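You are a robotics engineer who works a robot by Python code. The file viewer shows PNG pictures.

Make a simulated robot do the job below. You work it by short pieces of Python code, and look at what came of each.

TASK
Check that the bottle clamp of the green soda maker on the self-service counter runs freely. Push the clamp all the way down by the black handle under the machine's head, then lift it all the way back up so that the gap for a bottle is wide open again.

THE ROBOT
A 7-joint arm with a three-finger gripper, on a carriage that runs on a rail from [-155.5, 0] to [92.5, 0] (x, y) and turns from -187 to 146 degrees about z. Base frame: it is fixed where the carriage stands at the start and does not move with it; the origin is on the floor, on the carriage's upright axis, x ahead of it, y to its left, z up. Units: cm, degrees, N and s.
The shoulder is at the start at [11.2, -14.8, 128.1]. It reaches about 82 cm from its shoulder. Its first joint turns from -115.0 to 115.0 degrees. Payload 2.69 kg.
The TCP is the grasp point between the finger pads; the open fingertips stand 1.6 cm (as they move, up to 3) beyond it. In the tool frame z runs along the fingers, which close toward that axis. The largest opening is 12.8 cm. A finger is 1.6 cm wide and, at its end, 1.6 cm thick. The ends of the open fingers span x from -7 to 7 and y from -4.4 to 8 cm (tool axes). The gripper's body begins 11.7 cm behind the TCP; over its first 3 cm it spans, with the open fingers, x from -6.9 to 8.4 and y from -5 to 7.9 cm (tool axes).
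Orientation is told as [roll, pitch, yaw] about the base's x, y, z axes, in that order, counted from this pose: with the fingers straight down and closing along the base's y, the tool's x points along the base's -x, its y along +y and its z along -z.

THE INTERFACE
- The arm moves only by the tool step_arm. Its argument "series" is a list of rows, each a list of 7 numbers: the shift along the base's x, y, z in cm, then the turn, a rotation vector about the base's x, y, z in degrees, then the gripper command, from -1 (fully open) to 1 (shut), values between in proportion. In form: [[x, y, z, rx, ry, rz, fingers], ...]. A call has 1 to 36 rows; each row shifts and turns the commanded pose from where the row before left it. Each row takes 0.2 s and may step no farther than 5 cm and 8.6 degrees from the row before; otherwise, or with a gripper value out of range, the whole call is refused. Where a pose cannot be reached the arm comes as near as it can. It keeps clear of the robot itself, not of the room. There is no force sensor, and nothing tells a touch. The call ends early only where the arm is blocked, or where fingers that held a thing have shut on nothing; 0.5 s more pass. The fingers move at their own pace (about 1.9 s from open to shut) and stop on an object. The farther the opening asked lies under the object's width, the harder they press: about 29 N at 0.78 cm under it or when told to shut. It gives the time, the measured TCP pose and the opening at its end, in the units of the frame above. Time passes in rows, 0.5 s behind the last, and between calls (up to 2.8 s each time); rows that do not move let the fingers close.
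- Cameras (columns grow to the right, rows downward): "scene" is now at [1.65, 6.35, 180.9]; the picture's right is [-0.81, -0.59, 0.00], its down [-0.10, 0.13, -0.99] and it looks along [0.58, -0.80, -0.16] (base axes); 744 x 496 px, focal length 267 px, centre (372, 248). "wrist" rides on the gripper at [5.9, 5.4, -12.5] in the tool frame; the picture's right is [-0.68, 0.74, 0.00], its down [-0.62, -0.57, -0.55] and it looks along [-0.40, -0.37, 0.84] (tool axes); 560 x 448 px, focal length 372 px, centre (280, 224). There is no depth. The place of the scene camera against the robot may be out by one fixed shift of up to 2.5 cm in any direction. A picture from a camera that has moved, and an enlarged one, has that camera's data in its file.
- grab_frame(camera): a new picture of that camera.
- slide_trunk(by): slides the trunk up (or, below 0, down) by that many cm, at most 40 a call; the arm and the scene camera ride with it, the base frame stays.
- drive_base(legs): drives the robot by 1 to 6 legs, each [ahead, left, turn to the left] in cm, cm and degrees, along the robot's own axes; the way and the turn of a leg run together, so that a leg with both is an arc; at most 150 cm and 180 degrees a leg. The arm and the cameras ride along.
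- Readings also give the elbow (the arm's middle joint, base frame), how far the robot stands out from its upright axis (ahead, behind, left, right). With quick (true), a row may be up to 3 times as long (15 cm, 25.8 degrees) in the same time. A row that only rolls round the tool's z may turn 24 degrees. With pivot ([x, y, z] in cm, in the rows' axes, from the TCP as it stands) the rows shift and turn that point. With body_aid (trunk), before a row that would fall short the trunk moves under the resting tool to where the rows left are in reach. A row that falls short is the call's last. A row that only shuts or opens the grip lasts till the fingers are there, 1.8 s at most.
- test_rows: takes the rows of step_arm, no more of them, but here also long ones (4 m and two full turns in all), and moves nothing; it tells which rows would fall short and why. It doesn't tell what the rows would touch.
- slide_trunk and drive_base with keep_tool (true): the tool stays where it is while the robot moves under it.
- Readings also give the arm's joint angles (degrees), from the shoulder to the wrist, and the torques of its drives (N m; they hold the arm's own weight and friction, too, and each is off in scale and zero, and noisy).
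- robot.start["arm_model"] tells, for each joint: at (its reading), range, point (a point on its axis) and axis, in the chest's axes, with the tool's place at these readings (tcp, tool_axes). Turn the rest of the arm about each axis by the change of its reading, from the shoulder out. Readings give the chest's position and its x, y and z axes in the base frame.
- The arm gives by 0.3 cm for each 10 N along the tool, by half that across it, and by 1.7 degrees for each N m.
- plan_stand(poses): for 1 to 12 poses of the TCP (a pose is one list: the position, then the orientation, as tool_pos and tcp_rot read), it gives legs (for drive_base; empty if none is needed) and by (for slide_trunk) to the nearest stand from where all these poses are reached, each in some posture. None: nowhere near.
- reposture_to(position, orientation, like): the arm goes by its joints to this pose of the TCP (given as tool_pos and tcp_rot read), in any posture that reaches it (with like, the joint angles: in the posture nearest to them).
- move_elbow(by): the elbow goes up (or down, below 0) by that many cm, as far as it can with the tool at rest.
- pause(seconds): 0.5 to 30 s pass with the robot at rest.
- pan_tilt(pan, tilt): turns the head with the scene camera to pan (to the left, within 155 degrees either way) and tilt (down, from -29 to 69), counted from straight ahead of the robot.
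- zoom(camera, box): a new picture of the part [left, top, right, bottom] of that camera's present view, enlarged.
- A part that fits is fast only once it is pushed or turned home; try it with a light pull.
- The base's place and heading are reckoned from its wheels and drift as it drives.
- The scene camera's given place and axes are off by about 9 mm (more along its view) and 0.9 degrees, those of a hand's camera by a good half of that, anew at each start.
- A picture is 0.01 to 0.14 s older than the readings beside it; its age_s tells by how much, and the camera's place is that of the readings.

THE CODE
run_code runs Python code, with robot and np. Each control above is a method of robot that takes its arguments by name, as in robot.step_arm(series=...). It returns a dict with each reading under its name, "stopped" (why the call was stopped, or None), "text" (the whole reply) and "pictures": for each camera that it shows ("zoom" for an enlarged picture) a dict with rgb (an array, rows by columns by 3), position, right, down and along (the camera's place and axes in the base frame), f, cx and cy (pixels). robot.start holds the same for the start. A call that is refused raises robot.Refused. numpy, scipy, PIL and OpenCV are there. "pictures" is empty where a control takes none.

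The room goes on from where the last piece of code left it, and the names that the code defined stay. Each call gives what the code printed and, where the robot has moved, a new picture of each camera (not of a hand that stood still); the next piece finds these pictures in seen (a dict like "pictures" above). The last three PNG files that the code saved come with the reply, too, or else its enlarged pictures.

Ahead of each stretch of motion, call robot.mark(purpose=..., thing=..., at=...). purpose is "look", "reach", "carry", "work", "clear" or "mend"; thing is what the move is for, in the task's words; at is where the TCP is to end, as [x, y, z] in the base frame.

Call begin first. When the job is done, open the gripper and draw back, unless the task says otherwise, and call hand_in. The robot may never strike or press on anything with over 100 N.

Request:
begin()

```text
The code runs in /workdir/runs/start0.
t: 0.0
tool_pos: [21.46, -37.08, 144.13]
tcp_rot: [0.0, -0.1, 0.0]
finger_gap: 12.81
joint angles: [70.7, -5.6, 3.2, 60.3, -68.9, 158.1, -134.0]
joint torques: [0.25, 0.27, -6.95, -4.71, -0.08, -0.03, -0.01]
elbow: [13.44, -19.48, 158.74]
trunk travel left (down, up): [-91.8, 7.2]
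robot x, y, heading: [0.15, 0.04, -0.1]
stands out: [113.5, 176.5, 24.3, 42.9]
chest position: [0.04, -0.04, 130.06]
chest axes: [[1.0, 0.0, 0.0], [0.0, 1.0, 0.0], [0.0, 0.0, 1.0]]
head pan, tilt: [-54.0, 9.5]
at 0 s; pictures: scene, wrist
```

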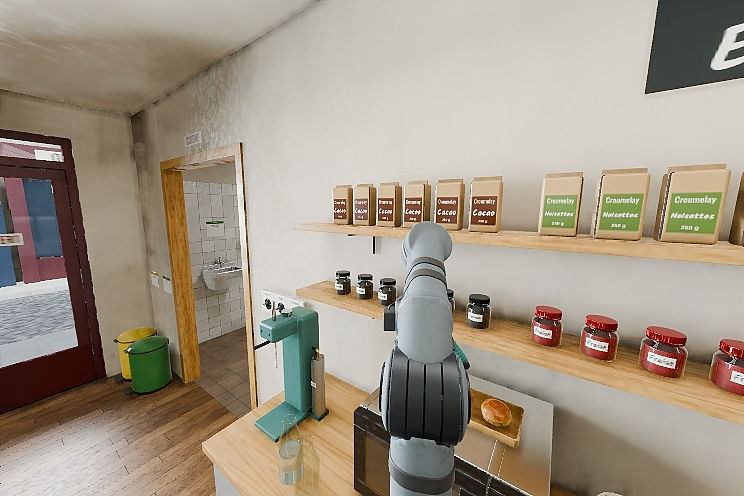

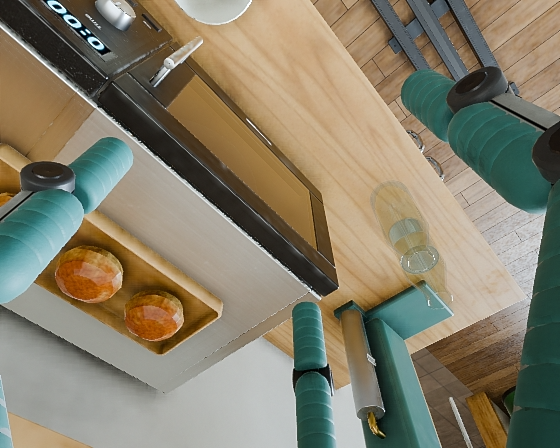

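```python
print(robot.start.keys())
print(robot.start['arm_model'])
for k,v in robot.start['pictures'].items():
    print(k,{a:b for a,b in v.items() if a!='rgb'})
z=robot.zoom(camera='scene',box=[220,280,380,496])
print({a:b for a,b in z['pictures']['zoom'].items() if a!='rgb'})
z2=robot.zoom(camera='scene',box=[240,290,330,380])
```

```text
dict_keys(['stopped', 'text', 't', 'tool_pos', 'tcp_rot', 'finger_gap', 'joint angles', 'joint torques', 'elbow', 'trunk travel left (down, up)', 'robot x, y, heading', 'stands out', 'chest position', 'chest axes', 'head pan, tilt', 'pictures', 'arm_model'])
{'at': [70.71, -5.57, 3.22, 60.27, -68.86, 158.13, -133.99], 'range': [[-112.0, 112.0], [-135.0, 135.0], [-18.0, 155.0], [2.0, 147.0], [-164.0, 164.0], [-164.0, 164.0], [-172.0, 172.0]], 'point': [[6.0, 0.0, -10.0], [11.19, -14.82, -2.0], [11.19, -14.82, 0.0], [13.34, -19.46, 28.48], [15.49, -24.1, 34.95], [21.45, -36.97, 42.02], [21.46, -36.97, 35.02]], 'axis': [[0.0, 0.0, -1.0], [0.0, 0.0, -1.0], [0.9073, 0.4205, 0.0], [0.9073, 0.4205, 0.0], [0.3763, -0.8119, 0.4463], [0.6232, -0.6018, -0.4995], [0.0006, -0.0004, -1.0]], 'slides': [False, False, False, False, False, False, False], 'tcp': [21.47, -36.98, 14.02], 'tool_axes': [[-1.0, 0.0003, -0.0006], [0.0003, 1.0, -0.0004], [0.0006, -0.0004, -1.0]]}
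scene {'position': array([  1.65,   6.35, 180.9 ]), 'right': array([-0.8092, -0.5876,  0.    ]), 'down': array([-0.0966,  0.133 , -0.9864]), 'along': array([ 0.5796, -0.7982, -0.1643]), 'f': 267.2, 'cx': 372.0, 'cy': 248.0, 'age_s': 0.117}
wrist {'position': array([ 15.62, -31.58, 156.65]), 'right': array([6.762e-01, 7.368e-01, 2.000e-04]), 'down': array([ 0.616 , -0.5654,  0.5485]), 'along': array([ 0.4042, -0.3708, -0.8362]), 'f': 371.7, 'cx': 280.0, 'cy': 224.0, 'age_s': 0.12}
{'position': array([  1.65,   6.35, 180.9 ]), 'right': array([-0.8092, -0.5876,  0.    ]), 'down': array([-0.0966,  0.133 , -0.9864]), 'along': array([ 0.5796, -0.7982, -0.1643]), 'f': 613.6, 'cx': 537.3, 'cy': -73.5, 'age_s': 0.117}
at 0 s; pictures: 002_zoom.png, 003_zoom.png
```

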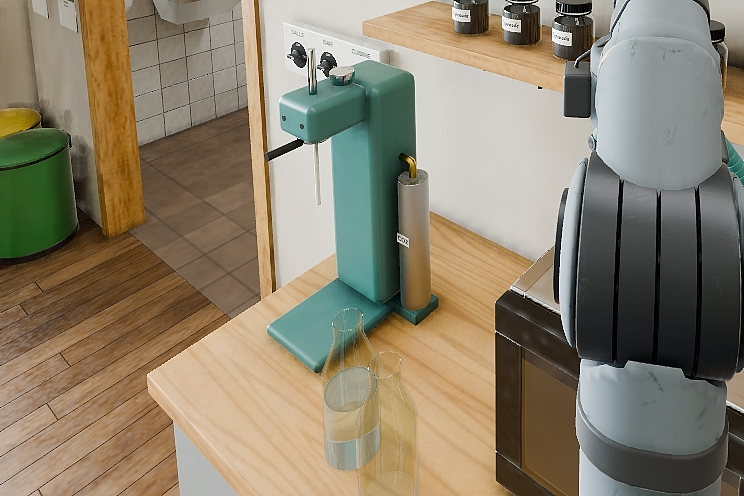

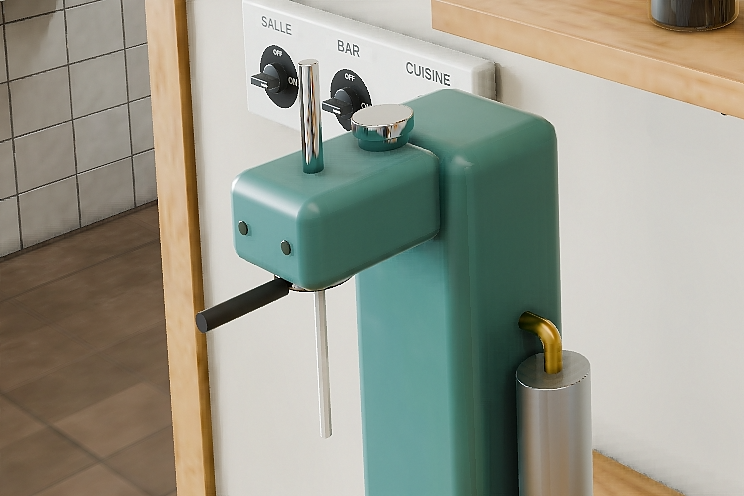

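```python
S0=robot.start['pictures']['scene']; W0=robot.start['pictures']['wrist']
za=z['pictures']['zoom']; zb=z2['pictures']['zoom']
zw=robot.zoom(camera='wrist',box=[310,168,560,448])['pictures']['zoom']
zc=robot.zoom(camera='scene',box=[248,322,308,362])['pictures']['zoom']
def info(p): print({a:b for a,b in p.items() if a!='rgb'}, p['rgb'].shape)
info(zw);info(zb);info(zc)
def ray(p,u,v):
    d=p['along']+p['right']*(u-p['cx'])/p['f']+p['down']*(v-p['cy'])/p['f']
    return np.array(p['position'],float), d/np.linalg.norm(d)
def tri(*obs):
    A=np.zeros((3,3));b=np.zeros(3);rs=[ray(*o) for o in obs]
    for o,d in rs:
        M=np.eye(3)-np.outer(d,d);A+=M;b+=M@o
    x=np.linalg.solve(A,b)
    return x.round(2),[round(float(np.linalg.norm(np.cross(x-o,d))),2) for o,d in rs]
def proj(p,x):
    d=np.array(x,float)-p['position']
    return np.array([p['cx']+p['f']*(d@p['right'])/(d@p['along']),p['cy']+p['f']*(d@p['down'])/(d@p['along'])])
def onz(p,u,v,z):
    o,d=ray(p,u,v);return (o+d*(z-o[2])/d[2]).round(2)
```

```text
{'position': array([ 15.62, -31.58, 156.65]), 'right': array([6.762e-01, 7.368e-01, 2.000e-04]), 'down': array([ 0.616 , -0.5654,  0.5485]), 'along': array([ 0.4042, -0.3708, -0.8362]), 'f': 594.7, 'cx': 112.0, 'cy': 89.6, 'age_s': 0.12} (448, 560, 3)
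{'position': array([  1.65,   6.35, 180.9 ]), 'right': array([-0.8092, -0.5876,  0.    ]), 'down': array([-0.0966,  0.133 , -0.9864]), 'along': array([ 0.5796, -0.7982, -0.1643]), 'f': 1472.6, 'cx': 851.5, 'cy': -231.5, 'age_s': 0.117} (496, 744, 3)
{'position': array([  1.65,   6.35, 180.9 ]), 'right': array([-0.8092, -0.5876,  0.    ]), 'down': array([-0.0966,  0.133 , -0.9864]), 'along': array([ 0.5796, -0.7982, -0.1643]), 'f': 3313.4, 'cx': 1537.6, 'cy': -917.6, 'age_s': 0.117} (496, 744, 3)
at 0 s; pictures: 004_zoom.png, 005_zoom.png
```

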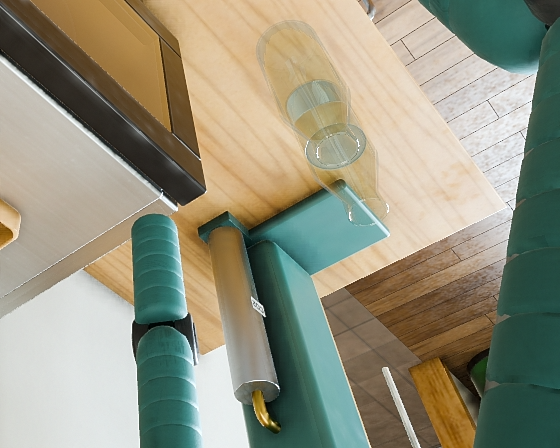

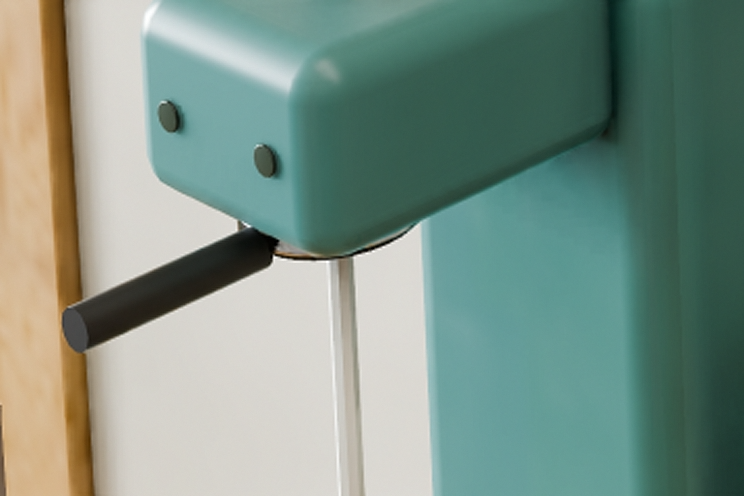

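```python
print('nozzle tip',tri((zb,326,436),(zw,385,368)))
print('cyl top',tri((zb,553,369),(zw,257,392)))
print('pipe entry',tri((zb,526,320),(zw,277,429)))
print('counter corner',tri((za,147,375),(zw,507,207)))
print('plate near corner',tri((za,316,366),(zw,342,181)))
print('plate far corner',tri((za,267,327),(zw,389,234)))
print('bottle1 mouth',tri((za,347,319),(zw,369,212)))
print('bottle2 mouth',tri((za,386,364),(zw,335,146)))
print('mw corner',tri((za,511,288),(zw,177,209)))
```

```text
nozzle tip (array([ 99.86, -56.56, 108.03]), [0.04, 0.04])
cyl top (array([ 89.79, -71.84, 109.9 ]), [0.09, 0.09])
pipe entry (array([ 92.28, -71.28, 114.04]), [0.1, 0.1])
counter corner (array([118.05, -30.85,  80.21]), [0.02, 0.02])
plate near corner (array([ 91.64, -48.87,  82.34]), [0.61, 0.61])
plate far corner (array([109.1 , -49.35,  81.22]), [0.17, 0.17])
bottle1 mouth (array([ 73.83, -43.55, 105.86]), [0.27, 0.27])
bottle2 mouth (array([ 61.81, -41.13, 106.73]), [0.44, 0.44])
mw corner (array([ 50.72, -55.03, 114.77]), [0.31, 0.31])
at 0 s; pictures: none, as the robot has not moved
```

```python
def onvert(p,u,v,xy):
    o,d=ray(p,u,v); t=((np.array(xy)-o[:2])@d[:2])/(d[:2]@d[:2]); return (o+t*d).round(2)
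xy=(99.86,-56.56)
for n,uv in dict(noztop=(320,291),rodtop=(309,62),rodbase=(313,169),tip=(326,436)).items(): print(n,onvert(zb,*uv,xy))
for zz in (118,119,120,121,122,123,124):
    print(zz,onz(zc,75,329,zz),onz(zc,262,246,zz))
for zz in (82,):
    print([onz(za,u,v,zz) for u,v in ((267,327),(316,364),(337,279),(390,311))])
    print([onz(zw,u,v,zz) for u,v in ((389,234),(340,181),(311,274),(248,231))])
print([onz(za,u,v,80.2) for u,v in ((147,375),(250,487),(335,255),(430,210),(533,262))])
print([onz(W0,u,v,80.2) for u,v in ((527,297),(311,0),(410,352))])
for zz in (128,129,130,131):
    print(zz,[onz(zb,u,v,zz) for u,v in ((234,177),(309,205),(436,152))])
```

```text
noztop [ 99.73 -56.77 120.67]
rodtop [ 99.58 -56.99 139.73]
rodbase [ 99.69 -56.82 130.96]
tip [ 99.86 -56.56 108.08]
118 [107.43 -51.07 118.  ] [107.23 -58.34 118.  ]
119 [105.75 -50.16 119.  ] [105.55 -57.32 119.  ]
120 [104.07 -49.25 120.  ] [103.87 -56.29 120.  ]
121 [102.39 -48.33 121.  ] [102.19 -55.26 121.  ]
122 [100.71 -47.42 122.  ] [100.51 -54.23 122.  ]
123 [ 99.03 -46.51 123.  ] [ 98.83 -53.2  123.  ]
124 [ 97.34 -45.59 124.  ] [ 97.16 -52.17 124.  ]
[array([108.49, -49.03,  82.  ]), array([ 93.14, -49.67,  82.  ]), array([108.3 , -65.36,  82.  ]), array([ 91.82, -66.18,  82.  ])]
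[array([107.88, -49.09,  82.  ]), array([ 90.9 , -48.98,  82.  ]), array([107.69, -65.15,  82.  ]), array([ 90.22, -67.2 ,  82.  ])]
[array([118.09, -30.87,  80.2 ]), array([ 83.91, -31.61,  80.2 ]), array([117.23, -71.21,  80.2 ]), array([111.51, -96.62,  80.2 ]), array([ 77.85, -96.89,  80.2 ])]
[array([117.91, -30.76,  80.2 ]), array([ 21.48, -29.52,  80.2 ]), array([116.35, -67.94,  80.2 ])]
128 [array([109.41, -55.85, 128.  ]), array([100.  , -56.47, 128.  ]), array([ 99.96, -68.73, 128.  ])]
129 [array([107.38, -54.67, 129.  ]), array([ 98.14, -55.28, 129.  ]), array([ 98.11, -67.31, 129.  ])]
130 [array([105.34, -53.5 , 130.  ]), array([ 96.28, -54.09, 130.  ]), array([ 96.25, -65.89, 130.  ])]
131 [array([103.3 , -52.32, 131.  ]), array([ 94.42, -52.91, 131.  ]), array([ 94.39, -64.47, 131.  ])]
at 0 s; pictures: none, as the robot has not moved
```

```python
from scipy.spatial.transform import Rotation as Rot
from scipy.optimize import least_squares
R0=np.diag([-1.,1,-1])
def Rof(rpy): return Rot.from_euler('xyz',rpy,degrees=True).as_matrix()@R0
def rpyof(R): return Rot.from_matrix(R@R0.T).as_euler('xyz',degrees=True)
AM=robot.start['arm_model']
def fk(q,chest=(0,0,130.06)):
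    R=np.eye(3);t=np.zeros(3);pts=[];axs=[]
    for i in range(7):
        p=np.array(AM['point'][i]);a=np.array(AM['axis'][i]);a=a/np.linalg.norm(a)
        pts.append(R@p+t+chest);axs.append(R@a)
        Ri=Rot.from_rotvec(a*np.radians(q[i]-AM['at'][i])).as_matrix()
        t=t+R@(p-Ri@p);R=R@Ri
    return R@np.array(AM['tcp'])+t+chest,R@np.array(AM['tool_axes']).T,np.array(pts),np.array(axs)
poses=[[100,-36,123,-90,0,0],[100,-48,122.3,-90,0,0],[100,-48,107,-90,0,0]]
r=robot.plan_stand(poses=poses);print(r['text'])
lo=np.array(AM['range'])[:,0];hi=np.array(AM['range'])[:,1]
def ik(p,R,q0,chest,w=0.002):
    def f(q):
        a,b,_,_=fk(q,chest)
        return np.r_[a-p,np.degrees(Rot.from_matrix(b@R.T).as_rotvec())*0.5,w*(q-q0)]
    s=least_squares(f,np.clip(q0,lo+.1,hi-.1),bounds=(lo,hi));return s.x,np.linalg.norm(s.fun[:6])
for bx in (35,45,55):
    ch=np.array([bx,0,130.06]);q=np.array(AM['at']);p0=np.array([21.46+bx,-37.08,144.13])
    print('base',bx)
    for s in np.linspace(0,1,13)[1:]:
        p=p0+(np.array([100,-36,123])-p0)*s
        q,e=ik(p,Rof([-90*s,0,0]),q,ch)
        print(p.round(1),q.round(0),round(e,2),fk(q,ch)[2][3].round(0))
    for p in ([100,-48,122.3],[100,-48,115],[100,-48,107]):
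        q,e=ik(np.array(p),Rof([-90,0,0]),q,ch);print(p,q.round(0),round(e,2),fk(q,ch)[2][3].round(0))
```

```text
legs: [[52.49, 0.01, 0.0]]
by: 0.0
base 35
[ 60.1 -37.  142.4] [  62.   -4.   -3.   73.  -51.  130. -107.] 0.0 [ 49. -16. 159.]
[ 63.7 -36.9 140.6] [ 55.  -4.  -7.  84. -46. 111. -88.] 0.0 [ 50. -13. 159.]
[ 67.3 -36.8 138.8] [ 48.  -5. -10.  94. -46.  96. -71.] 0.0 [ 50. -11. 159.]
[ 71.  -36.7 137.1] [ 41.  -6. -10. 103. -50.  84. -54.] 0.0 [ 52.  -9. 159.]
[ 74.6 -36.6 135.3] [ 34.  -7.  -7. 110. -58.  75. -36.] 0.0 [ 54.  -9. 159.]
[ 78.2 -36.5 133.6] [ 29.  -8.  -2. 115. -69.  70. -17.] 0.0 [ 57.  -9. 159.]
[ 81.9 -36.4 131.8] [ 26. -10.   5. 117. -82.  70.  -0.] 0.0 [ 61.  -8. 158.]
[ 85.5 -36.4 130. ] [ 23. -12.  15. 116. -93.  74.  14.] 0.0 [ 66.  -8. 157.]
[ 89.1 -36.3 128.3] [  21.  -13.   26.  113. -103.   80.   23.] 0.0 [ 71.  -8. 154.]
[ 92.7 -36.2 126.5] [  19.  -13.   38.  106. -112.   88.   26.] 0.0 [ 76.  -7. 150.]
[ 96.4 -36.1 124.8] [  17.  -11.   51.   95. -120.   97.   26.] 0.0 [ 80.  -7. 146.]
[100. -36. 123.] [  14.   -9.   64.   80. -127.  105.   21.] 0.0 [ 83.  -6. 140.]
[100, -48, 122.3] [  22.   -5.   69.   67. -131.   93.   20.] 0.0 [ 82. -14. 137.]
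[100, -48, 115] [  22.   -4.   82.   58. -132.   94.   23.] 0.0 [ 83. -15. 131.]
[100, -48, 107] [  20.   -2.  102.   32. -130.   92.   18.] 0.0 [ 82. -14. 121.]
base 45
[ 69.3 -37.  142.4] [  63.   -3.   -4.   74.  -51.  130. -108.] 0.0 [ 59. -15. 159.]
[ 72.1 -36.9 140.6] [ 57.  -4.  -9.  86. -45. 111. -90.] 0.0 [ 59. -12. 159.]
[ 74.8 -36.8 138.8] [ 50.  -4. -13.  97. -45.  96. -74.] 0.0 [ 59. -10. 159.]
[ 77.6 -36.7 137.1] [ 43.  -5. -15. 107. -48.  83. -57.] 0.0 [ 59.  -8. 159.]
[ 80.4 -36.6 135.3] [ 36.  -5. -15. 116. -56.  73. -39.] 0.0 [ 60.  -7. 159.]
[ 83.2 -36.5 133.6] [ 30.  -5. -11. 124. -68.  67. -19.] 0.0 [ 63.  -7. 159.]
[ 86.  -36.4 131.8] [ 26.  -7.  -5. 129. -82.  66.   2.] 0.0 [ 66.  -7. 159.]
[ 88.8 -36.4 130. ] [ 24. -10.   4. 132. -96.  70.  20.] 0.0 [ 71.  -8. 158.]
[ 91.6 -36.3 128.3] [  22.  -12.   15.  132. -108.   78.   33.] 0.0 [ 76.  -8. 157.]
[ 94.4 -36.2 126.5] [  21.  -14.   28.  129. -116.   87.   40.] 0.0 [ 82.  -8. 154.]
[ 97.2 -36.1 124.8] [  20.  -14.   40.  122. -123.   97.   43.] 0.0 [ 87.  -7. 150.]
[100. -36. 123.] [  19.  -14.   53.  113. -129.  108.   41.] 0.0 [ 91.  -7. 145.]
[100, -48, 122.3] [  28.   -9.   57.  103. -139.  100.   40.] 0.0 [ 89. -16. 143.]
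[100, -48, 115] [  28.   -9.   70.   96. -141.  103.   44.] 0.0 [ 91. -17. 137.]
[100, -48, 107] [  28.   -8.   85.   83. -142.  104.   46.] 0.0 [ 92. -17. 129.]
base 55
[ 78.4 -37.  142.4] [  64.   -3.   -5.   75.  -50.  129. -109.] 0.0 [ 68. -15. 159.]
[ 80.4 -36.9 140.6] [ 58.  -3. -11.  88. -44. 111. -92.] 0.0 [ 68. -12. 159.]
[ 82.3 -36.8 138.8] [ 52.  -3. -16. 100. -43.  95. -77.] 0.0 [ 68.  -9. 159.]
[ 84.3 -36.7 137.1] [ 59. -28. -18. 110. -52.  88. -53.] 0.0 [ 64. -11. 158.]
[ 86.3 -36.6 135.3] [ 58. -37. -18. 119. -61.  82. -33.] 0.0 [ 64. -11. 158.]
[ 88.2 -36.5 133.6] [ 52. -38. -17. 128. -71.  77. -15.] 0.0 [ 66. -11. 159.]
[ 90.2 -36.4 131.8] [ 48. -40. -12. 136. -82.  76.   3.] 0.0 [ 69. -11. 159.]
[ 92.2 -36.4 130. ] [ 46. -43.  -3. 141. -93.  79.  21.] 0.0 [ 74. -11. 159.]
[ 94.1 -36.3 128.3] [  44.  -46.    9.  143. -102.   84.   36.] 0.0 [ 80. -11. 158.]
[ 96.1 -36.2 126.5] [  44.  -48.   22.  142. -109.   91.   47.] 0.0 [ 87. -10. 155.]
[ 98.  -36.1 124.8] [  43.  -48.   36.  138. -115.  100.   53.] 0.0 [ 92.  -9. 151.]
[100. -36. 123.] [  42.  -47.   49.  131. -120.  109.   55.] 0.0 [ 97.  -8. 146.]
[100, -48, 122.3] [  54.  -40.   52.  122. -138.  107.   50.] 0.0 [ 94. -19. 145.]
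[100, -48, 115] [  54.  -40.   66.  115. -139.  110.   56.] 0.0 [ 97. -19. 138.]
[100, -48, 107] [  52.  -38.   82.  103. -141.  111.   59.] 0.0 [ 99. -20. 131.]
at 0 s; pictures: scene, wrist
```

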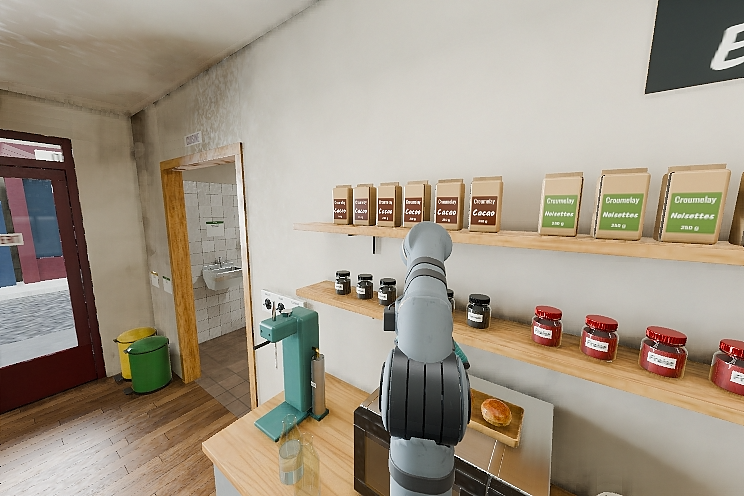

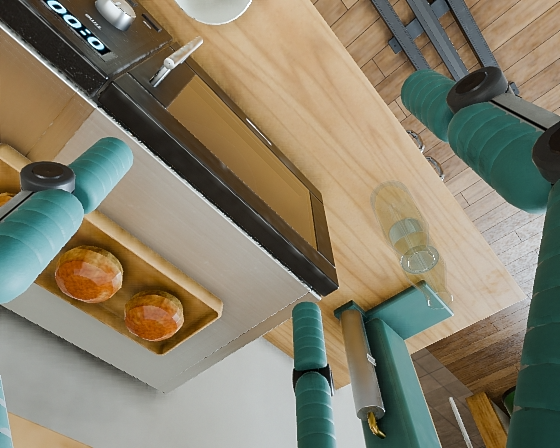

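```python
robot.mark(purpose='reach',thing='black handle of the bottle clamp',at=[71.5,-37.1,144.1])
r=robot.drive_base(legs=[[50,0,0]]);print(r['text'])
W1=r['pictures'].get('wrist')
robot.mark(purpose='look',thing='green soda maker',at=r['tool_pos'])
r=robot.pan_tilt(pan=-52,tilt=38);print(r['text'])
S1=robot.grab_frame(camera='scene')['pictures']['scene']
c=proj(S1,[100,-54,124]);print(c)
z1=robot.zoom(camera='scene',box=[int(c[0]-75),int(c[1]-50),int(c[0]+75),int(c[1]+50)])['pictures']['zoom']
info(z1)
```

```text
t: 3.3
tool_pos: [70.73, -37.27, 144.23]
tcp_rot: [0.0, 0.0, -0.9]
finger_gap: 12.81
joint angles: [70.7, -5.6, 3.2, 60.3, -68.9, 158.1, -134.0]
joint torques: [0.1, 0.33, -6.82, -4.7, -0.19, 0.04, -0.04]
elbow: [62.94, -19.58, 158.76]
trunk travel left (down, up): [-91.8, 7.2]
robot x, y, heading: [49.69, -0.27, -0.9]
stands out: [64.0, 226.4, 24.3, 42.9]
chest position: [49.92, -0.09, 130.04]
chest axes: [[0.9999, -0.0148, -0.0005], [0.0148, 0.9999, 0.0002], [0.0005, -0.0002, 1.0]]
head pan, tilt: [-54.0, 9.5]
t: 4.7
tool_pos: [70.69, -37.25, 144.25]
tcp_rot: [0.0, 0.0, -0.9]
finger_gap: 12.81
joint angles: [70.7, -5.6, 3.2, 60.3, -68.9, 158.1, -134.0]
joint torques: [0.24, 0.31, -7.0, -4.68, -0.08, -0.03, -0.03]
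elbow: [62.94, -19.58, 158.76]
trunk travel left (down, up): [-91.8, 7.2]
robot x, y, heading: [49.71, -0.27, -0.9]
stands out: [63.9, 226.4, 23.9, 42.9]
chest position: [49.89, -0.07, 130.04]
chest axes: [[0.9999, -0.0148, 0.0], [0.0148, 0.9999, 0.0], [0.0, 0.0, 1.0]]
head pan, tilt: [-52.0, 38.1]
[367.07696178 222.85182095]
{'position': array([ 51.02,   7.74, 174.61]), 'right': array([-0.7968, -0.6043,  0.    ]), 'down': array([-0.3728,  0.4915, -0.787 ]), 'along': array([ 0.4756, -0.6271, -0.6169]), 'f': 1325.3, 'cx': 396.8, 'cy': 377.0, 'age_s': 0.13} (496, 744, 3)
at 5 s; pictures: scene, wrist, 011_zoom.png
```

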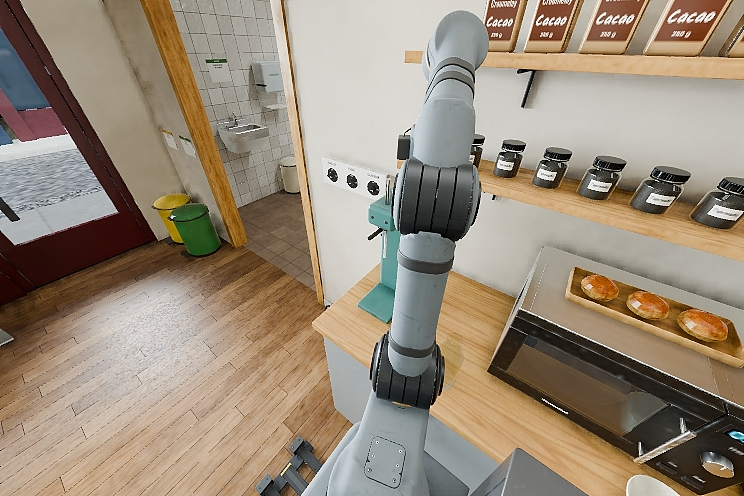

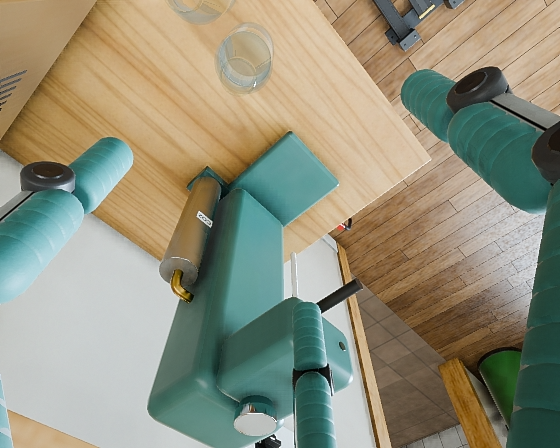

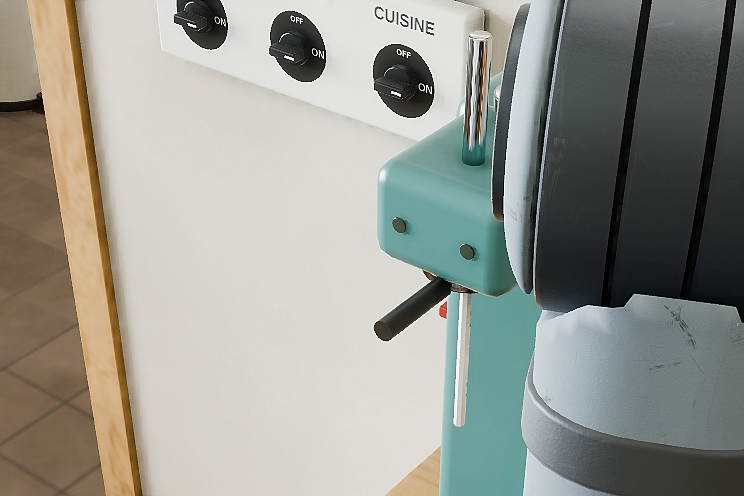

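```python
W1=seen['wrist']
zw1=robot.zoom(camera='wrist',box=[250,240,400,360])['pictures']['zoom'];info(zw1)
print('handle end',tri((z1,382,330),(W1,359,284)),tri((z1,382,330),(zc,75,329)))
print('nozzle tip',tri((z1,459,424),(W1,293,254)),tri((z1,459,424),(zb,326,436)))
print('rod top',tri((z1,481,35),(zb,309,62)),'rod base',tri((z1,473,160),(zb,313,169)))
print('dots',tri((z1,399,225),(zc,168,116)),tri((z1,467,251),(zc,264,160)))
```

```text
{'position': array([ 64.83, -31.8 , 156.64]), 'right': array([0.6874, 0.7263, 0.0011]), 'down': array([ 0.6066, -0.575 ,  0.549 ]), 'along': array([ 0.3993, -0.3767, -0.8358]), 'f': 1387.7, 'cx': 112.0, 'cy': -59.7, 'age_s': 0.133} (448, 560, 3)
handle end (array([ 91.88, -44.94, 125.74]), [0.33, 0.33]) (array([ 89.5 , -41.46, 128.86]), [0.23, 0.23])
nozzle tip (array([ 92.12, -54.47, 111.61]), [0.36, 0.36]) (array([ 89.64, -50.14, 115.83]), [0.21, 0.21])
rod top (array([ 89.22, -50.32, 144.18]), [0.1, 0.1]) rod base (array([ 89.37, -50.22, 136.34]), [0.13, 0.13])
dots (array([ 91.74, -46.1 , 132.96]), [0.18, 0.18]) (array([ 86.92, -46.24, 132.92]), [0.18, 0.18])
at 5 s; pictures: 013_zoom.png
```

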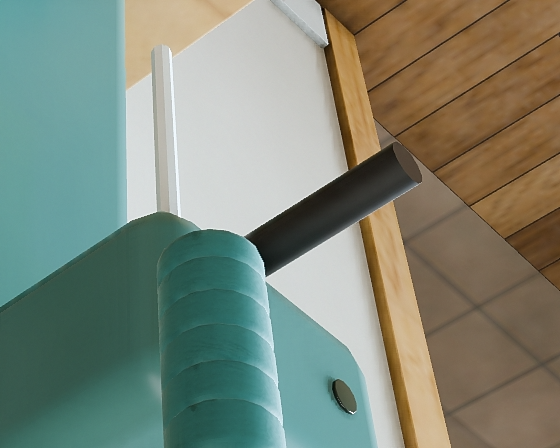

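```python
print('tip w0-w1',tri((zw,385,368),(zw1,161,48)))
print('corner',tri((zw,507,207),(W1,431,159)),tri((za,147,375),(S1,312,322)))
print('cyl top',tri((zw,257,392),(W1,178,272)))
print('plate',tri((zw,389,234),(W1,339,184)),tri((zw,341,180),(W1,290,131)))
z1b=robot.zoom(camera='scene',box=[290,240,440,340])['pictures']['zoom']
zw1b=robot.zoom(camera='wrist',box=[140,100,440,340])['pictures']['zoom']
```

```text
tip w0-w1 (array([ 90.62, -53.65, 113.25]), [0.18, 0.18])
corner (array([106.52, -30.68,  88.81]), [0.25, 0.25]) (array([106.26, -27.48,  90.68]), [0.46, 0.46])
cyl top (array([ 80.28, -66.61, 115.77]), [0.06, 0.06])
plate (array([ 97.82, -46.92,  90.09]), [0.27, 0.27]) (array([ 83.19, -46.76,  89.52]), [0.24, 0.24])
at 5 s; pictures: 014_zoom.png, 015_zoom.png
```

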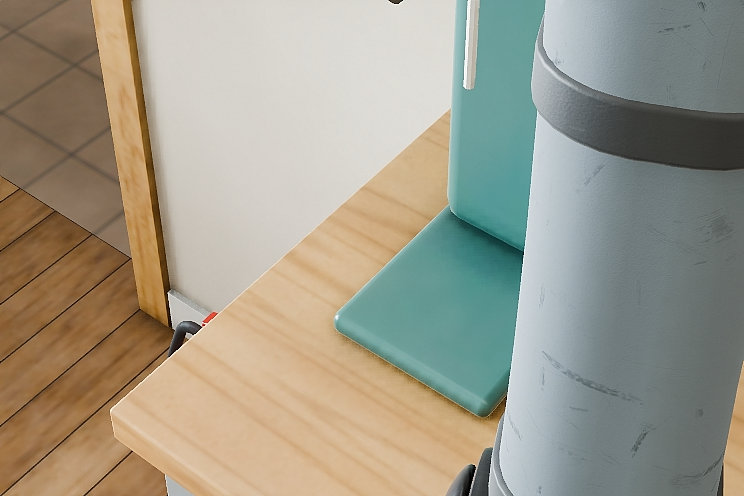

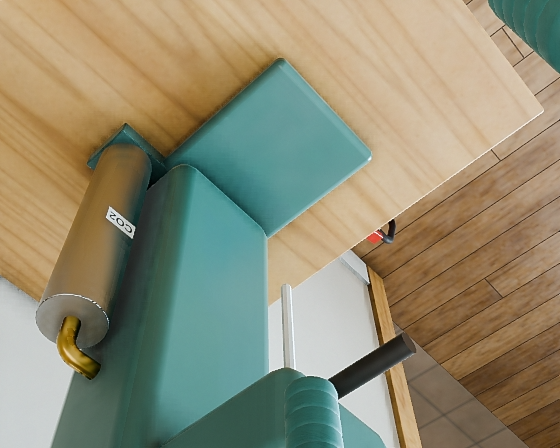

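```python
# obs: name, pic, cam(0 scene,1 wrist), stand(0/1), u,v
OB=[('tip',zb,0,0,326,436),('tip',zw,1,0,385,368),('tip',z1,0,1,459,424),('tip',zw1,1,1,161,49),
('corner',za,0,0,147,375),('corner',zw,1,0,507,207),('corner',z1b,0,1,110,409),('corner',zw1b,1,1,544,110),
('pl1',za,0,0,268,328),('pl1',zw,1,0,389,234),('pl1',z1b,0,1,335,320),('pl1',zw1b,1,1,371,157),
('pl2',zw,1,0,341,181),('pl2',z1b,0,1,484,404),('pl2',zw1b,1,1,281,62),('pl2',za,0,0,316,364),
('cyl',zb,0,0,553,369),('cyl',zw,1,0,257,392),('cyl',zw1b,1,1,72,321),
('hend',zc,0,0,75,329),('hend',z1,0,1,382,330),('hend',zw1,1,1,407,162),
('rodtop',zb,0,0,309,62),('rodtop',z1,0,1,481,35),
('rodbase',zb,0,0,313,169),('rodbase',z1,0,1,473,160),
('dotR',zc,0,0,264,160),('dotR',z1,0,1,467,251),('dotR',zw1,1,1,345,396),
('dotL',zc,0,0,168,116),('dotL',z1,0,1,399,225),
('b1',za,0,0,347,319),('b1',zw,1,0,369,212),
]
def adj(p,cam,st,x):
    B=np.c_[p['right'],p['down'],p['along']]
    B2=B@Rot.from_rotvec(np.radians(x[cam*6+3:cam*6+6])).as_matrix()
    o=p['position']+B@x[cam*6:cam*6+3]
    if cam==0: o=o+x[12:15]
    if st==0:
        Rz=Rot.from_euler('z',x[17],degrees=True).as_matrix();o=Rz@o+np.r_[x[15:17],0];B2=Rz@B2
    q=dict(p);q.update(position=o,right=B2[:,0],down=B2[:,1],along=B2[:,2]);return q
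sig=np.array([.5,.5,.9,.55,.55,.55,.3,.3,.5,.3,.3,.3,1.2,1.2,1.2,.7,.4,.7])
def BA(OB,verbose=True):
    names=list(dict.fromkeys(o[0] for o in OB))
    X0=[tri(*[(o[1],o[4],o[5]) for o in OB if o[0]==n])[0] for n in names]
    def f(x):
        P=dict(zip(names,x[18:].reshape(-1,3)));res=[x[:18]/sig]
        for n,p,c,st,u,v in OB:
            res.append((proj(adj(p,c,st,x),P[n])-[u,v])/(0.7+p['f']*0.0012))
        res.append((P['tip']-P['rodtop'])[:2]/0.1);res.append((P['tip']-P['rodbase'])[:2]/0.1)
        return np.concatenate(res)
    s=least_squares(f,np.r_[np.zeros(18),np.ravel(X0)])
    sd=np.sqrt(np.diag(np.linalg.inv(s.jac.T@s.jac)))
    P=dict(zip(names,s.x[18:].reshape(-1,3)))
    if verbose:
        print('cost',s.cost,'cal',s.x[:18].round(2))
        for i,n in enumerate(names):print(n,P[n].round(2),sd[18+3*i:21+3*i].round(2))
    return s.x[:18],P,s
cal,P,s=BA(OB)
```

```text
cost 294.15891955884706 cal [-0.34 -0.61 -0.27  0.33  1.24 -0.56 -0.14 -0.01  0.07 -0.57  1.67 -0.17
  1.5   1.49  0.44  0.54  0.14 -0.15]
tip [ 91.01 -51.74 115.57] [0.52 0.5  0.77]
corner [107.2  -28.84  91.09] [0.71 0.46 1.04]
pl1 [ 98.24 -44.97  92.77] [0.63 0.51 1.03]
pl2 [ 84.21 -45.24  92.62] [0.5  0.49 1.  ]
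cyl [ 81.03 -64.49 117.78] [0.47 0.62 0.75]
hend [ 90.83 -43.21 128.3 ] [0.56 0.42 0.67]
rodtop [ 91.11 -51.67 144.84] [0.53 0.5  0.54]
rodbase [ 91.11 -51.66 136.84] [0.53 0.5  0.59]
dotR [ 88.98 -46.21 134.89] [0.57 0.46 0.63]
dotL [ 93.74 -47.51 133.23] [0.67 0.58 0.68]
b1 [ 70.46 -41.27 111.14] [0.68 0.47 0.93]
at 5 s; pictures: none, as the robot has not moved
```

```python
OB=[(('dotL',)+o[1:]) if (o[0]=='dotR' and o[2]==1) else o for o in OB]
cal,P,s=BA(OB)
for n,p,c,st,u,v in OB: print(n,c,st,((proj(adj(p,c,st,cal),P[n])-[u,v])).round(1))
```

```text
cost 11.405848852146347 cal [-0.05  0.03  0.45  0.3   0.69 -0.5  -0.01  0.01 -0.19 -0.15  0.25 -0.46
  0.55 -0.25 -1.02 -0.2  -0.02 -0.01]
tip [ 90.77 -53.27 113.53] [0.52 0.51 0.8 ]
corner [106.86 -30.08  88.49] [0.71 0.47 1.08]
pl1 [ 98.04 -46.53  89.97] [0.64 0.53 1.07]
pl2 [ 83.56 -46.65  90.25] [0.5  0.51 1.03]
cyl [ 80.6  -66.29 116.08] [0.47 0.64 0.77]
hend [ 90.81 -44.25 126.71] [0.56 0.44 0.69]
rodtop [ 90.76 -53.29 142.4 ] [0.53 0.52 0.55]
rodbase [ 90.78 -53.26 134.39] [0.53 0.52 0.61]
dotR [ 88.22 -49.13 130.9 ] [0.6  0.57 0.68]
dotL [ 93.36 -49.2  130.79] [0.63 0.5  0.68]
b1 [ 68.52 -42.06 110.39] [0.72 0.49 0.97]
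tip 0 0 [ 0.7 -0.2]
tip 1 0 [-0.1 -0.1]
tip 0 1 [-0.2 -0.3]
tip 1 1 [ 0.  -0.1]
corner 0 0 [ 0.2 -0.8]
corner 1 0 [ 0.3 -1.4]
corner 0 1 [-0.8 -0.9]
corner 1 1 [-0.4 -0.2]
pl1 0 0 [-0.2 -0.5]
pl1 1 0 [-0.1 -1.5]
pl1 0 1 [-0.5 -2.4]
pl1 1 1 [-0.1 -0.6]
pl2 1 0 [1.5 2.7]
pl2 0 1 [-0.2  1.4]
pl2 1 1 [-0.9  0.7]
pl2 0 0 [1.2 2.5]
cyl 0 0 [0.6 1. ]
cyl 1 0 [-0.   0.7]
cyl 1 1 [ 0.2 -0.1]
hend 0 0 [-0.2 -1.1]
hend 0 1 [-0.1  0.7]
hend 1 1 [-0.1  0.1]
rodtop 0 0 [-0.8 -0.4]
rodtop 0 1 [-0.1  0.3]
rodbase 0 0 [ 0.1 -0.2]
rodbase 0 1 [0.3 0.2]
dotR 0 0 [ 0.3 -1.1]
dotR 0 1 [-0.1  0.5]
dotL 1 1 [-0.1 -0.4]
dotL 0 0 [ 0.6 -1.4]
dotL 0 1 [-0.6 -0.2]
b1 0 0 [0.2 0.5]
b1 1 0 [0.1 0.4]
at 5 s; pictures: none, as the robot has not moved
```

```python
def path_rows(p0,rpy0,p1,rpy1,n,g0,g1,bulge=(0,0,0)):
    p0=np.array(p0,float);p1=np.array(p1,float)
    rv=Rot.from_matrix(Rof(rpy1)@Rof(rpy0).T).as_rotvec(degrees=True)
    t=np.linspace(0,1,n+1);s=0.5*t+0.5*(3*t**2-2*t**3)
    pts=p0+np.outer(s,p1-p0)+np.outer(4*s*(1-s),bulge)
    return [list(map(float,np.r_[pts[i+1]-pts[i],rv*(s[i+1]-s[i]),g0+(g1-g0)*t[i+1]])) for i in range(n)]
cur=r
for b in ((0,0,0),(4,0,2)):
    rows=path_rows(cur['tool_pos'],cur['tcp_rot'],[90.8,-37.5,126.7],[-90,0,0],15,-1,-1,b)
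    t=robot.test_rows(series=rows+[[0,-7.5,0,0,0,0,-1],[0,0,-14,0,0,0,-1],[0,0,14,0,0,0,-1],[0,10,0,0,0,0,-1]]);print(t['text'])
    ch=np.array(cur['chest position']);q=np.array(cur['joint angles']);p=np.array(cur['tool_pos']);R=Rof(cur['tcp_rot'])
    for row in rows+[[0,-7.5,0,0,0,0,-1],[0,0,-7,0,0,0,-1],[0,0,-7,0,0,0,-1]]:
        p=p+row[:3];R=Rot.from_rotvec(row[3:6],degrees=True).as_matrix()@R
        q,e=ik(p,R,q,ch);print(p.round(1),q.round(0),round(e,2),fk(q,ch)[2][3].round(0),fk(q,ch)[2][5].round(0))
```

```text
every row is in reach
[ 71.5 -37.3 143.6] [  68.   -4.   -1.   67.  -59.  144. -121.] 0.0 [ 63. -18. 159.] [ 71. -36. 171.]
[ 72.5 -37.3 142.7] [  65.   -3.   -5.   75.  -51.  130. -109.] 0.0 [ 63. -15. 159.] [ 73. -33. 170.]
[ 73.7 -37.3 141.6] [ 61.  -2. -10.  84. -46. 116. -98.] 0.0 [ 63. -12. 159.] [ 74. -31. 169.]
[ 75.1 -37.3 140.4] [ 56.  -2. -15.  94. -44. 103. -86.] 0.0 [ 62. -10. 159.] [ 75. -28. 167.]
[ 76.6 -37.3 139. ] [ 63. -24. -18. 103. -50.  94. -65.] 0.0 [ 59. -11. 158.] [ 77. -25. 164.]
[ 78.3 -37.3 137.7] [ 67. -44. -18. 111. -58.  89. -44.] 0.0 [ 57. -12. 158.] [ 78. -22. 161.]
[ 79.9 -37.4 136.2] [ 65. -50. -18. 119. -67.  85. -28.] 0.0 [ 57. -13. 158.] [ 80. -19. 157.]
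[ 81.6 -37.4 134.7] [ 60. -52. -16. 128. -76.  83. -12.] 0.0 [ 59. -13. 159.] [ 82. -16. 153.]
[ 83.2 -37.4 133.3] [ 57. -54. -12. 136. -86.  83.   4.] 0.0 [ 62. -13. 159.] [ 83. -14. 149.]
[ 84.8 -37.4 131.9] [ 54. -56.  -4. 141. -95.  85.  19.] 0.0 [ 66. -13. 159.] [ 85. -12. 144.]
[ 86.4 -37.4 130.6] [  53.  -57.    5.  144. -102.   90.   32.] 0.0 [ 71. -12. 158.] [ 86. -11. 140.]
[ 87.7 -37.5 129.4] [  53.  -59.   16.  144. -108.   95.   41.] 0.0 [ 77. -11. 157.] [ 88. -10. 136.]
[ 89.  -37.5 128.3] [  53.  -59.   26.  143. -113.  100.   48.] 0.0 [ 81. -11. 154.] [ 89. -10. 132.]
[ 90.  -37.5 127.4] [  52.  -59.   34.  140. -116.  105.   51.] 0.0 [ 84. -10. 152.] [ 90. -10. 129.]
[ 90.8 -37.5 126.7] [  52.  -59.   40.  138. -119.  110.   52.] 0.0 [ 86. -10. 150.] [ 91.  -9. 127.]
[ 90.8 -45.  126.7] [  60.  -53.   41.  133. -132.  108.   49.] 0.0 [ 85. -16. 150.] [ 91. -17. 127.]
[ 90.8 -45.  119.7] [  61.  -54.   56.  129. -132.  110.   59.] 0.0 [ 89. -17. 143.] [ 91. -17. 120.]
[ 90.8 -45.  112.7] [  60.  -53.   71.  120. -133.  111.   65.] 0.0 [ 92. -17. 136.] [ 91. -17. 113.]
every row is in reach
[ 72.1 -37.3 143.9] [  68.   -4.    0.   65.  -60.  146. -122.] 0.0 [ 63. -18. 159.] [ 72. -36. 172.]
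[ 73.8 -37.3 143.3] [  64.   -4.   -3.   71.  -53.  133. -110.] 0.0 [ 64. -16. 159.] [ 74. -33. 171.]
[ 75.8 -37.3 142.6] [ 59.  -4.  -7.  78. -49. 121. -97.] 0.0 [ 64. -13. 159.] [ 76. -31. 170.]
[ 77.9 -37.3 141.7] [ 54.  -4. -11.  87. -47. 108. -85.] 0.0 [ 64. -11. 159.] [ 78. -28. 168.]
[ 80.  -37.3 140.7] [ 48.  -5. -14.  95. -49.  96. -72.] 0.0 [ 64.  -9. 159.] [ 80. -25. 166.]
[ 82.  -37.3 139.5] [ 43.  -6. -17. 105. -53.  86. -57.] 0.0 [ 64.  -8. 159.] [ 82. -22. 163.]
[ 83.9 -37.4 138.2] [ 37.  -6. -18. 114. -60.  77. -41.] 0.0 [ 64.  -7. 158.] [ 84. -19. 159.]
[ 85.6 -37.4 136.7] [ 32.  -6. -17. 124. -71.  71. -23.] 0.0 [ 65.  -6. 159.] [ 86. -16. 155.]
[ 87.  -37.4 135.2] [ 28.  -7. -14. 132. -85.  69.  -4.] 0.0 [ 66.  -6. 159.] [ 87. -14. 151.]
[ 88.2 -37.4 133.6] [ 26. -10.  -8. 140. -99.  72.  15.] 0.0 [ 69.  -7. 159.] [ 88. -12. 146.]
[ 89.1 -37.4 132. ] [  26.  -13.    0.  146. -111.   79.   31.] 0.0 [ 74.  -8. 159.] [ 89. -11. 141.]
[ 89.8 -37.5 130.4] [  34.  -30.   12.  147. -115.   91.   41.] 0.0 [ 78.  -9. 157.] [ 90. -10. 137.]
[ 90.3 -37.5 129. ] [  37.  -37.   23.  147. -119.   98.   49.] 0.0 [ 83. -10. 155.] [ 90. -10. 133.]
[ 90.6 -37.5 127.7] [  38.  -38.   32.  146. -122.  105.   55.] 0.0 [ 86. -10. 153.] [ 91. -10. 129.]
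[ 90.8 -37.5 126.7] [  38.  -39.   39.  145. -124.  109.   59.] 0.0 [ 89. -10. 150.] [ 91.  -9. 127.]
[ 90.8 -45.  126.7] [  48.  -35.   40.  139. -138.  109.   54.] 0.0 [ 87. -16. 150.] [ 91. -17. 127.]
[ 90.8 -45.  119.7] [  48.  -36.   56.  134. -139.  113.   63.] 0.0 [ 92. -17. 143.] [ 91. -17. 120.]
[ 90.8 -45.  112.7] [  48.  -36.   71.  126. -139.  114.   68.] 0.0 [ 94. -18. 136.] [ 91. -17. 113.]
at 5 s; pictures: scene, wrist
```

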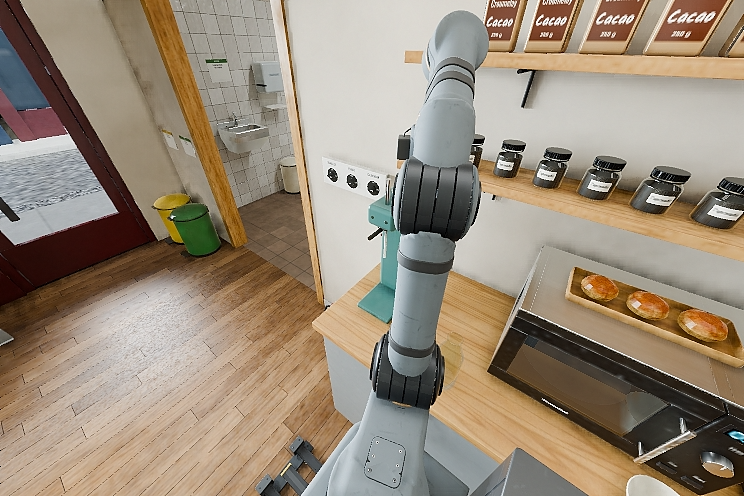

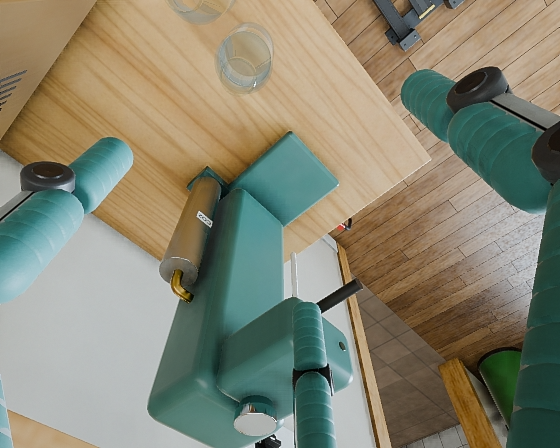

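```python
rows=path_rows(cur['tool_pos'],cur['tcp_rot'],[90.8,-37.5,126.7],[-90,0,0],15,-1,0)
robot.mark(purpose='reach',thing='black handle of the bottle clamp',at=[90.8,-37.5,126.7])
r=robot.step_arm(series=rows);print(r['text'])
W2=robot.grab_frame(camera='wrist')['pictures']['wrist'];info(W2)
print({n:proj(adj(W2,1,1,cal),P[n]).round(1) for n in ('hend','tip','dotL','dotR','rodtop')})
S2=robot.grab_frame(camera='scene')['pictures']['scene']
c=proj(S2,[90.8,-47,128])
z2=robot.zoom(camera='scene',box=[int(c[0]-75),int(c[1]-50),int(c[0]+75),int(c[1]+50)])['pictures']['zoom']
```

```text
t: 8.5
tool_pos: [90.66, -37.59, 126.75]
tcp_rot: [-89.9, -0.2, 0.1]
finger_gap: 6.46
joint angles: [62.1, -72.1, 41.6, 130.9, -117.0, 111.2, 46.6]
joint torques: [0.65, -0.06, -11.35, -1.19, -0.3, 1.22, -0.01]
elbow: [84.26, -10.31, 149.04]
joints allow a turn about the tool's z of: [150.0, -230.0]
trunk travel left (down, up): [-91.8, 7.2]
robot x, y, heading: [49.71, -0.27, -0.9]
stands out: [63.9, 226.4, 23.9, 40.0]
chest position: [49.69, 0.03, 130.12]
chest axes: [[0.9999, -0.0148, 0.0004], [0.0148, 0.9999, 0.0], [-0.0004, 0.0, 1.0]]
head pan, tilt: [-52.0, 38.1]
{'position': array([ 84.71, -25.21, 121.13]), 'right': array([ 6.789e-01,  5.000e-04, -7.342e-01]), 'down': array([0.6137, 0.5487, 0.5677]), 'along': array([ 0.4032, -0.8361,  0.3722]), 'f': 371.7, 'cx': 280.0, 'cy': 224.0, 'age_s': 0.135} (448, 560, 3)
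{'hend': array([279.7, 159.2]), 'tip': array([435.2, -31.2]), 'dotL': array([262.1, 190.5]), 'dotR': array([208.3, 142.3]), 'rodtop': array([152.4, 226.1])}
at 9 s; pictures: scene, wrist, 022_zoom.png
```

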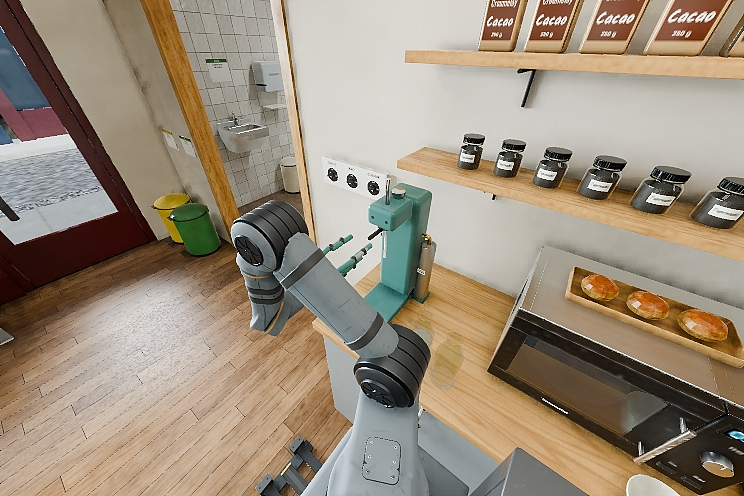

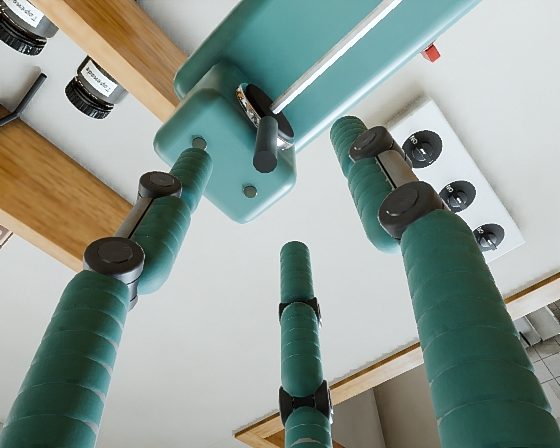

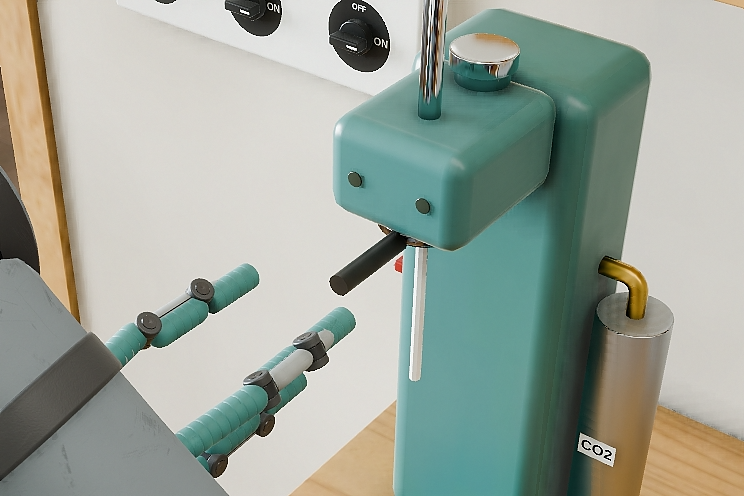

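```python
r2=r
zw2=robot.zoom(camera='wrist',box=[170,70,345,210])['pictures']['zoom'];info(zw2)
z2b=robot.zoom(camera='scene',box=[310,172,460,272])['pictures']['zoom'];info(z2b);info(z2)
```

```text
{'position': array([ 84.71, -25.21, 121.13]), 'right': array([ 6.789e-01,  5.000e-04, -7.342e-01]), 'down': array([0.6137, 0.5487, 0.5677]), 'along': array([ 0.4032, -0.8361,  0.3722]), 'f': 1189.5, 'cx': 352.0, 'cy': 492.8, 'age_s': 0.135} (448, 560, 3)
{'position': array([ 50.96,   7.74, 174.61]), 'right': array([-7.968e-01, -6.043e-01, -3.000e-04]), 'down': array([-0.3726,  0.4916, -0.7871]), 'along': array([ 0.4758, -0.627 , -0.6168]), 'f': 1325.3, 'cx': 307.5, 'cy': 377.0, 'age_s': 0.132} (496, 744, 3)
{'position': array([ 50.96,   7.74, 174.61]), 'right': array([-7.968e-01, -6.043e-01, -3.000e-04]), 'down': array([-0.3726,  0.4916, -0.7871]), 'along': array([ 0.4758, -0.627 , -0.6168]), 'f': 1325.3, 'cx': 352.2, 'cy': 332.3, 'age_s': 0.132} (496, 744, 3)
at 9 s; pictures: 024_zoom.png, 025_zoom.png
```

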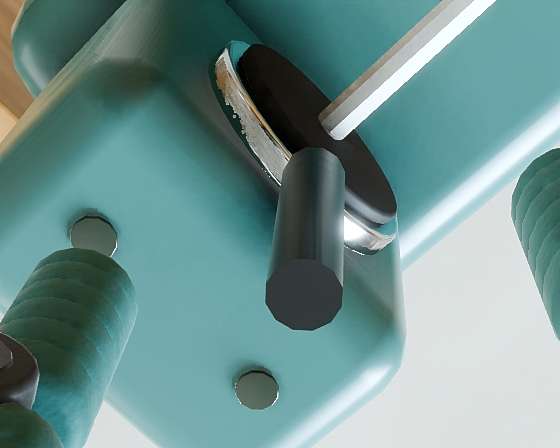

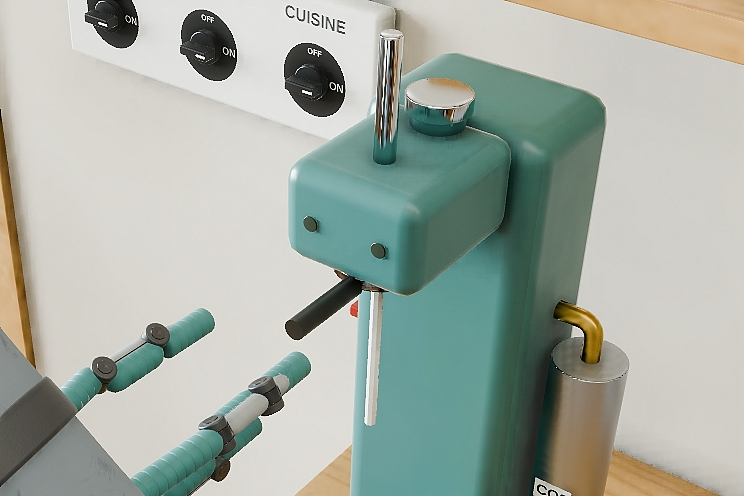

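```python
OB2=OB+[('hend',zw2,1,1,304,294.5),('dotL',zw2,1,1,256.5,391),('dotR',zw2,1,1,93,237),
('hend',z2b,0,1,293,329),('dotL',z2b,0,1,310,224),('dotR',z2b,0,1,378,250),('tip',z2b,0,1,370,423)]
cal,P,s=BA(OB2)
for n,p,c,st,u,v in OB2[-20:]: print(n,c,st,((proj(adj(p,c,st,cal),P[n])-[u,v])).round(1))
A=adj(zw2,1,1,cal)
print('root',onz(A,314,172,P['hend'][2]),onz(adj(z2b,0,1,cal),355,285,P['hend'][2]),onz(adj(zw1,1,1,cal),257,255,P['hend'][2]))
print('dia',78/A['f']*((P['hend']-A['position'])@A['along']))
# finger tips triangulated as a check
Aw=adj(W2,1,1,cal);As=adj(z2b,0,1,cal)
print(tri((Aw,294,252),(As,206,318)),tri((Aw,197,161),(As,301,362)))
```

```text
cost 12.521241463215292 cal [-0.01  0.02  0.39  0.33  0.66 -0.48 -0.02  0.05 -0.35 -0.22  0.23 -0.46
  0.61 -0.7  -1.04  0.24 -0.06  0.02]
tip [ 90.41 -53.03 114.26] [0.38 0.24 0.34]
corner [106.43 -30.13  89.36] [0.55 0.23 0.61]
pl1 [ 97.68 -46.42  90.86] [0.51 0.29 0.57]
pl2 [ 83.35 -46.54  91.12] [0.43 0.28 0.53]
cyl [ 80.4  -65.95 116.73] [0.41 0.37 0.4 ]
hend [ 90.34 -44.04 127.41] [0.33 0.14 0.19]
rodtop [ 90.39 -53.05 142.81] [0.38 0.25 0.31]
rodbase [ 90.42 -53.03 134.88] [0.38 0.25 0.3 ]
dotR [ 87.85 -48.95 131.46] [0.33 0.15 0.23]
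dotL [ 92.79 -48.87 131.47] [0.33 0.14 0.23]
b1 [ 68.37 -41.97 111.12] [0.69 0.3  0.63]
hend 0 1 [0.6 0.1]
hend 1 1 [-0. -0.]
rodtop 0 0 [-0.8  0. ]
rodtop 0 1 [-0.2 -0. ]
rodbase 0 0 [0.1 0.1]
rodbase 0 1 [ 0.3 -0.1]
dotR 0 0 [ 1.1 -1.1]
dotR 0 1 [0.4 0.1]
dotL 1 1 [-0.1 -0.6]
dotL 0 0 [-0.2 -1.9]
dotL 0 1 [ 0.4 -0.6]
b1 0 0 [0.2 0.6]
b1 1 0 [0.1 0.5]
hend 1 1 [ 0.1 -0. ]
dotL 1 1 [0.1 0. ]
dotR 1 1 [0.  0.2]
hend 0 1 [-0.3  0.8]
dotL 0 1 [-0.5  0.2]
dotR 0 1 [-0.5  0.8]
tip 0 1 [-0.8  0.3]
root [ 90.33 -50.54 127.41] [ 90.19 -50.21 127.41] [ 90.31 -49.57 127.41]
dia 1.3565893895058665
(array([ 94.03, -40.5 , 128.64]), [0.01, 0.01]) (array([ 87.17, -40.63, 128.54]), [0.02, 0.02])
at 9 s; pictures: none, as the robot has not moved
```

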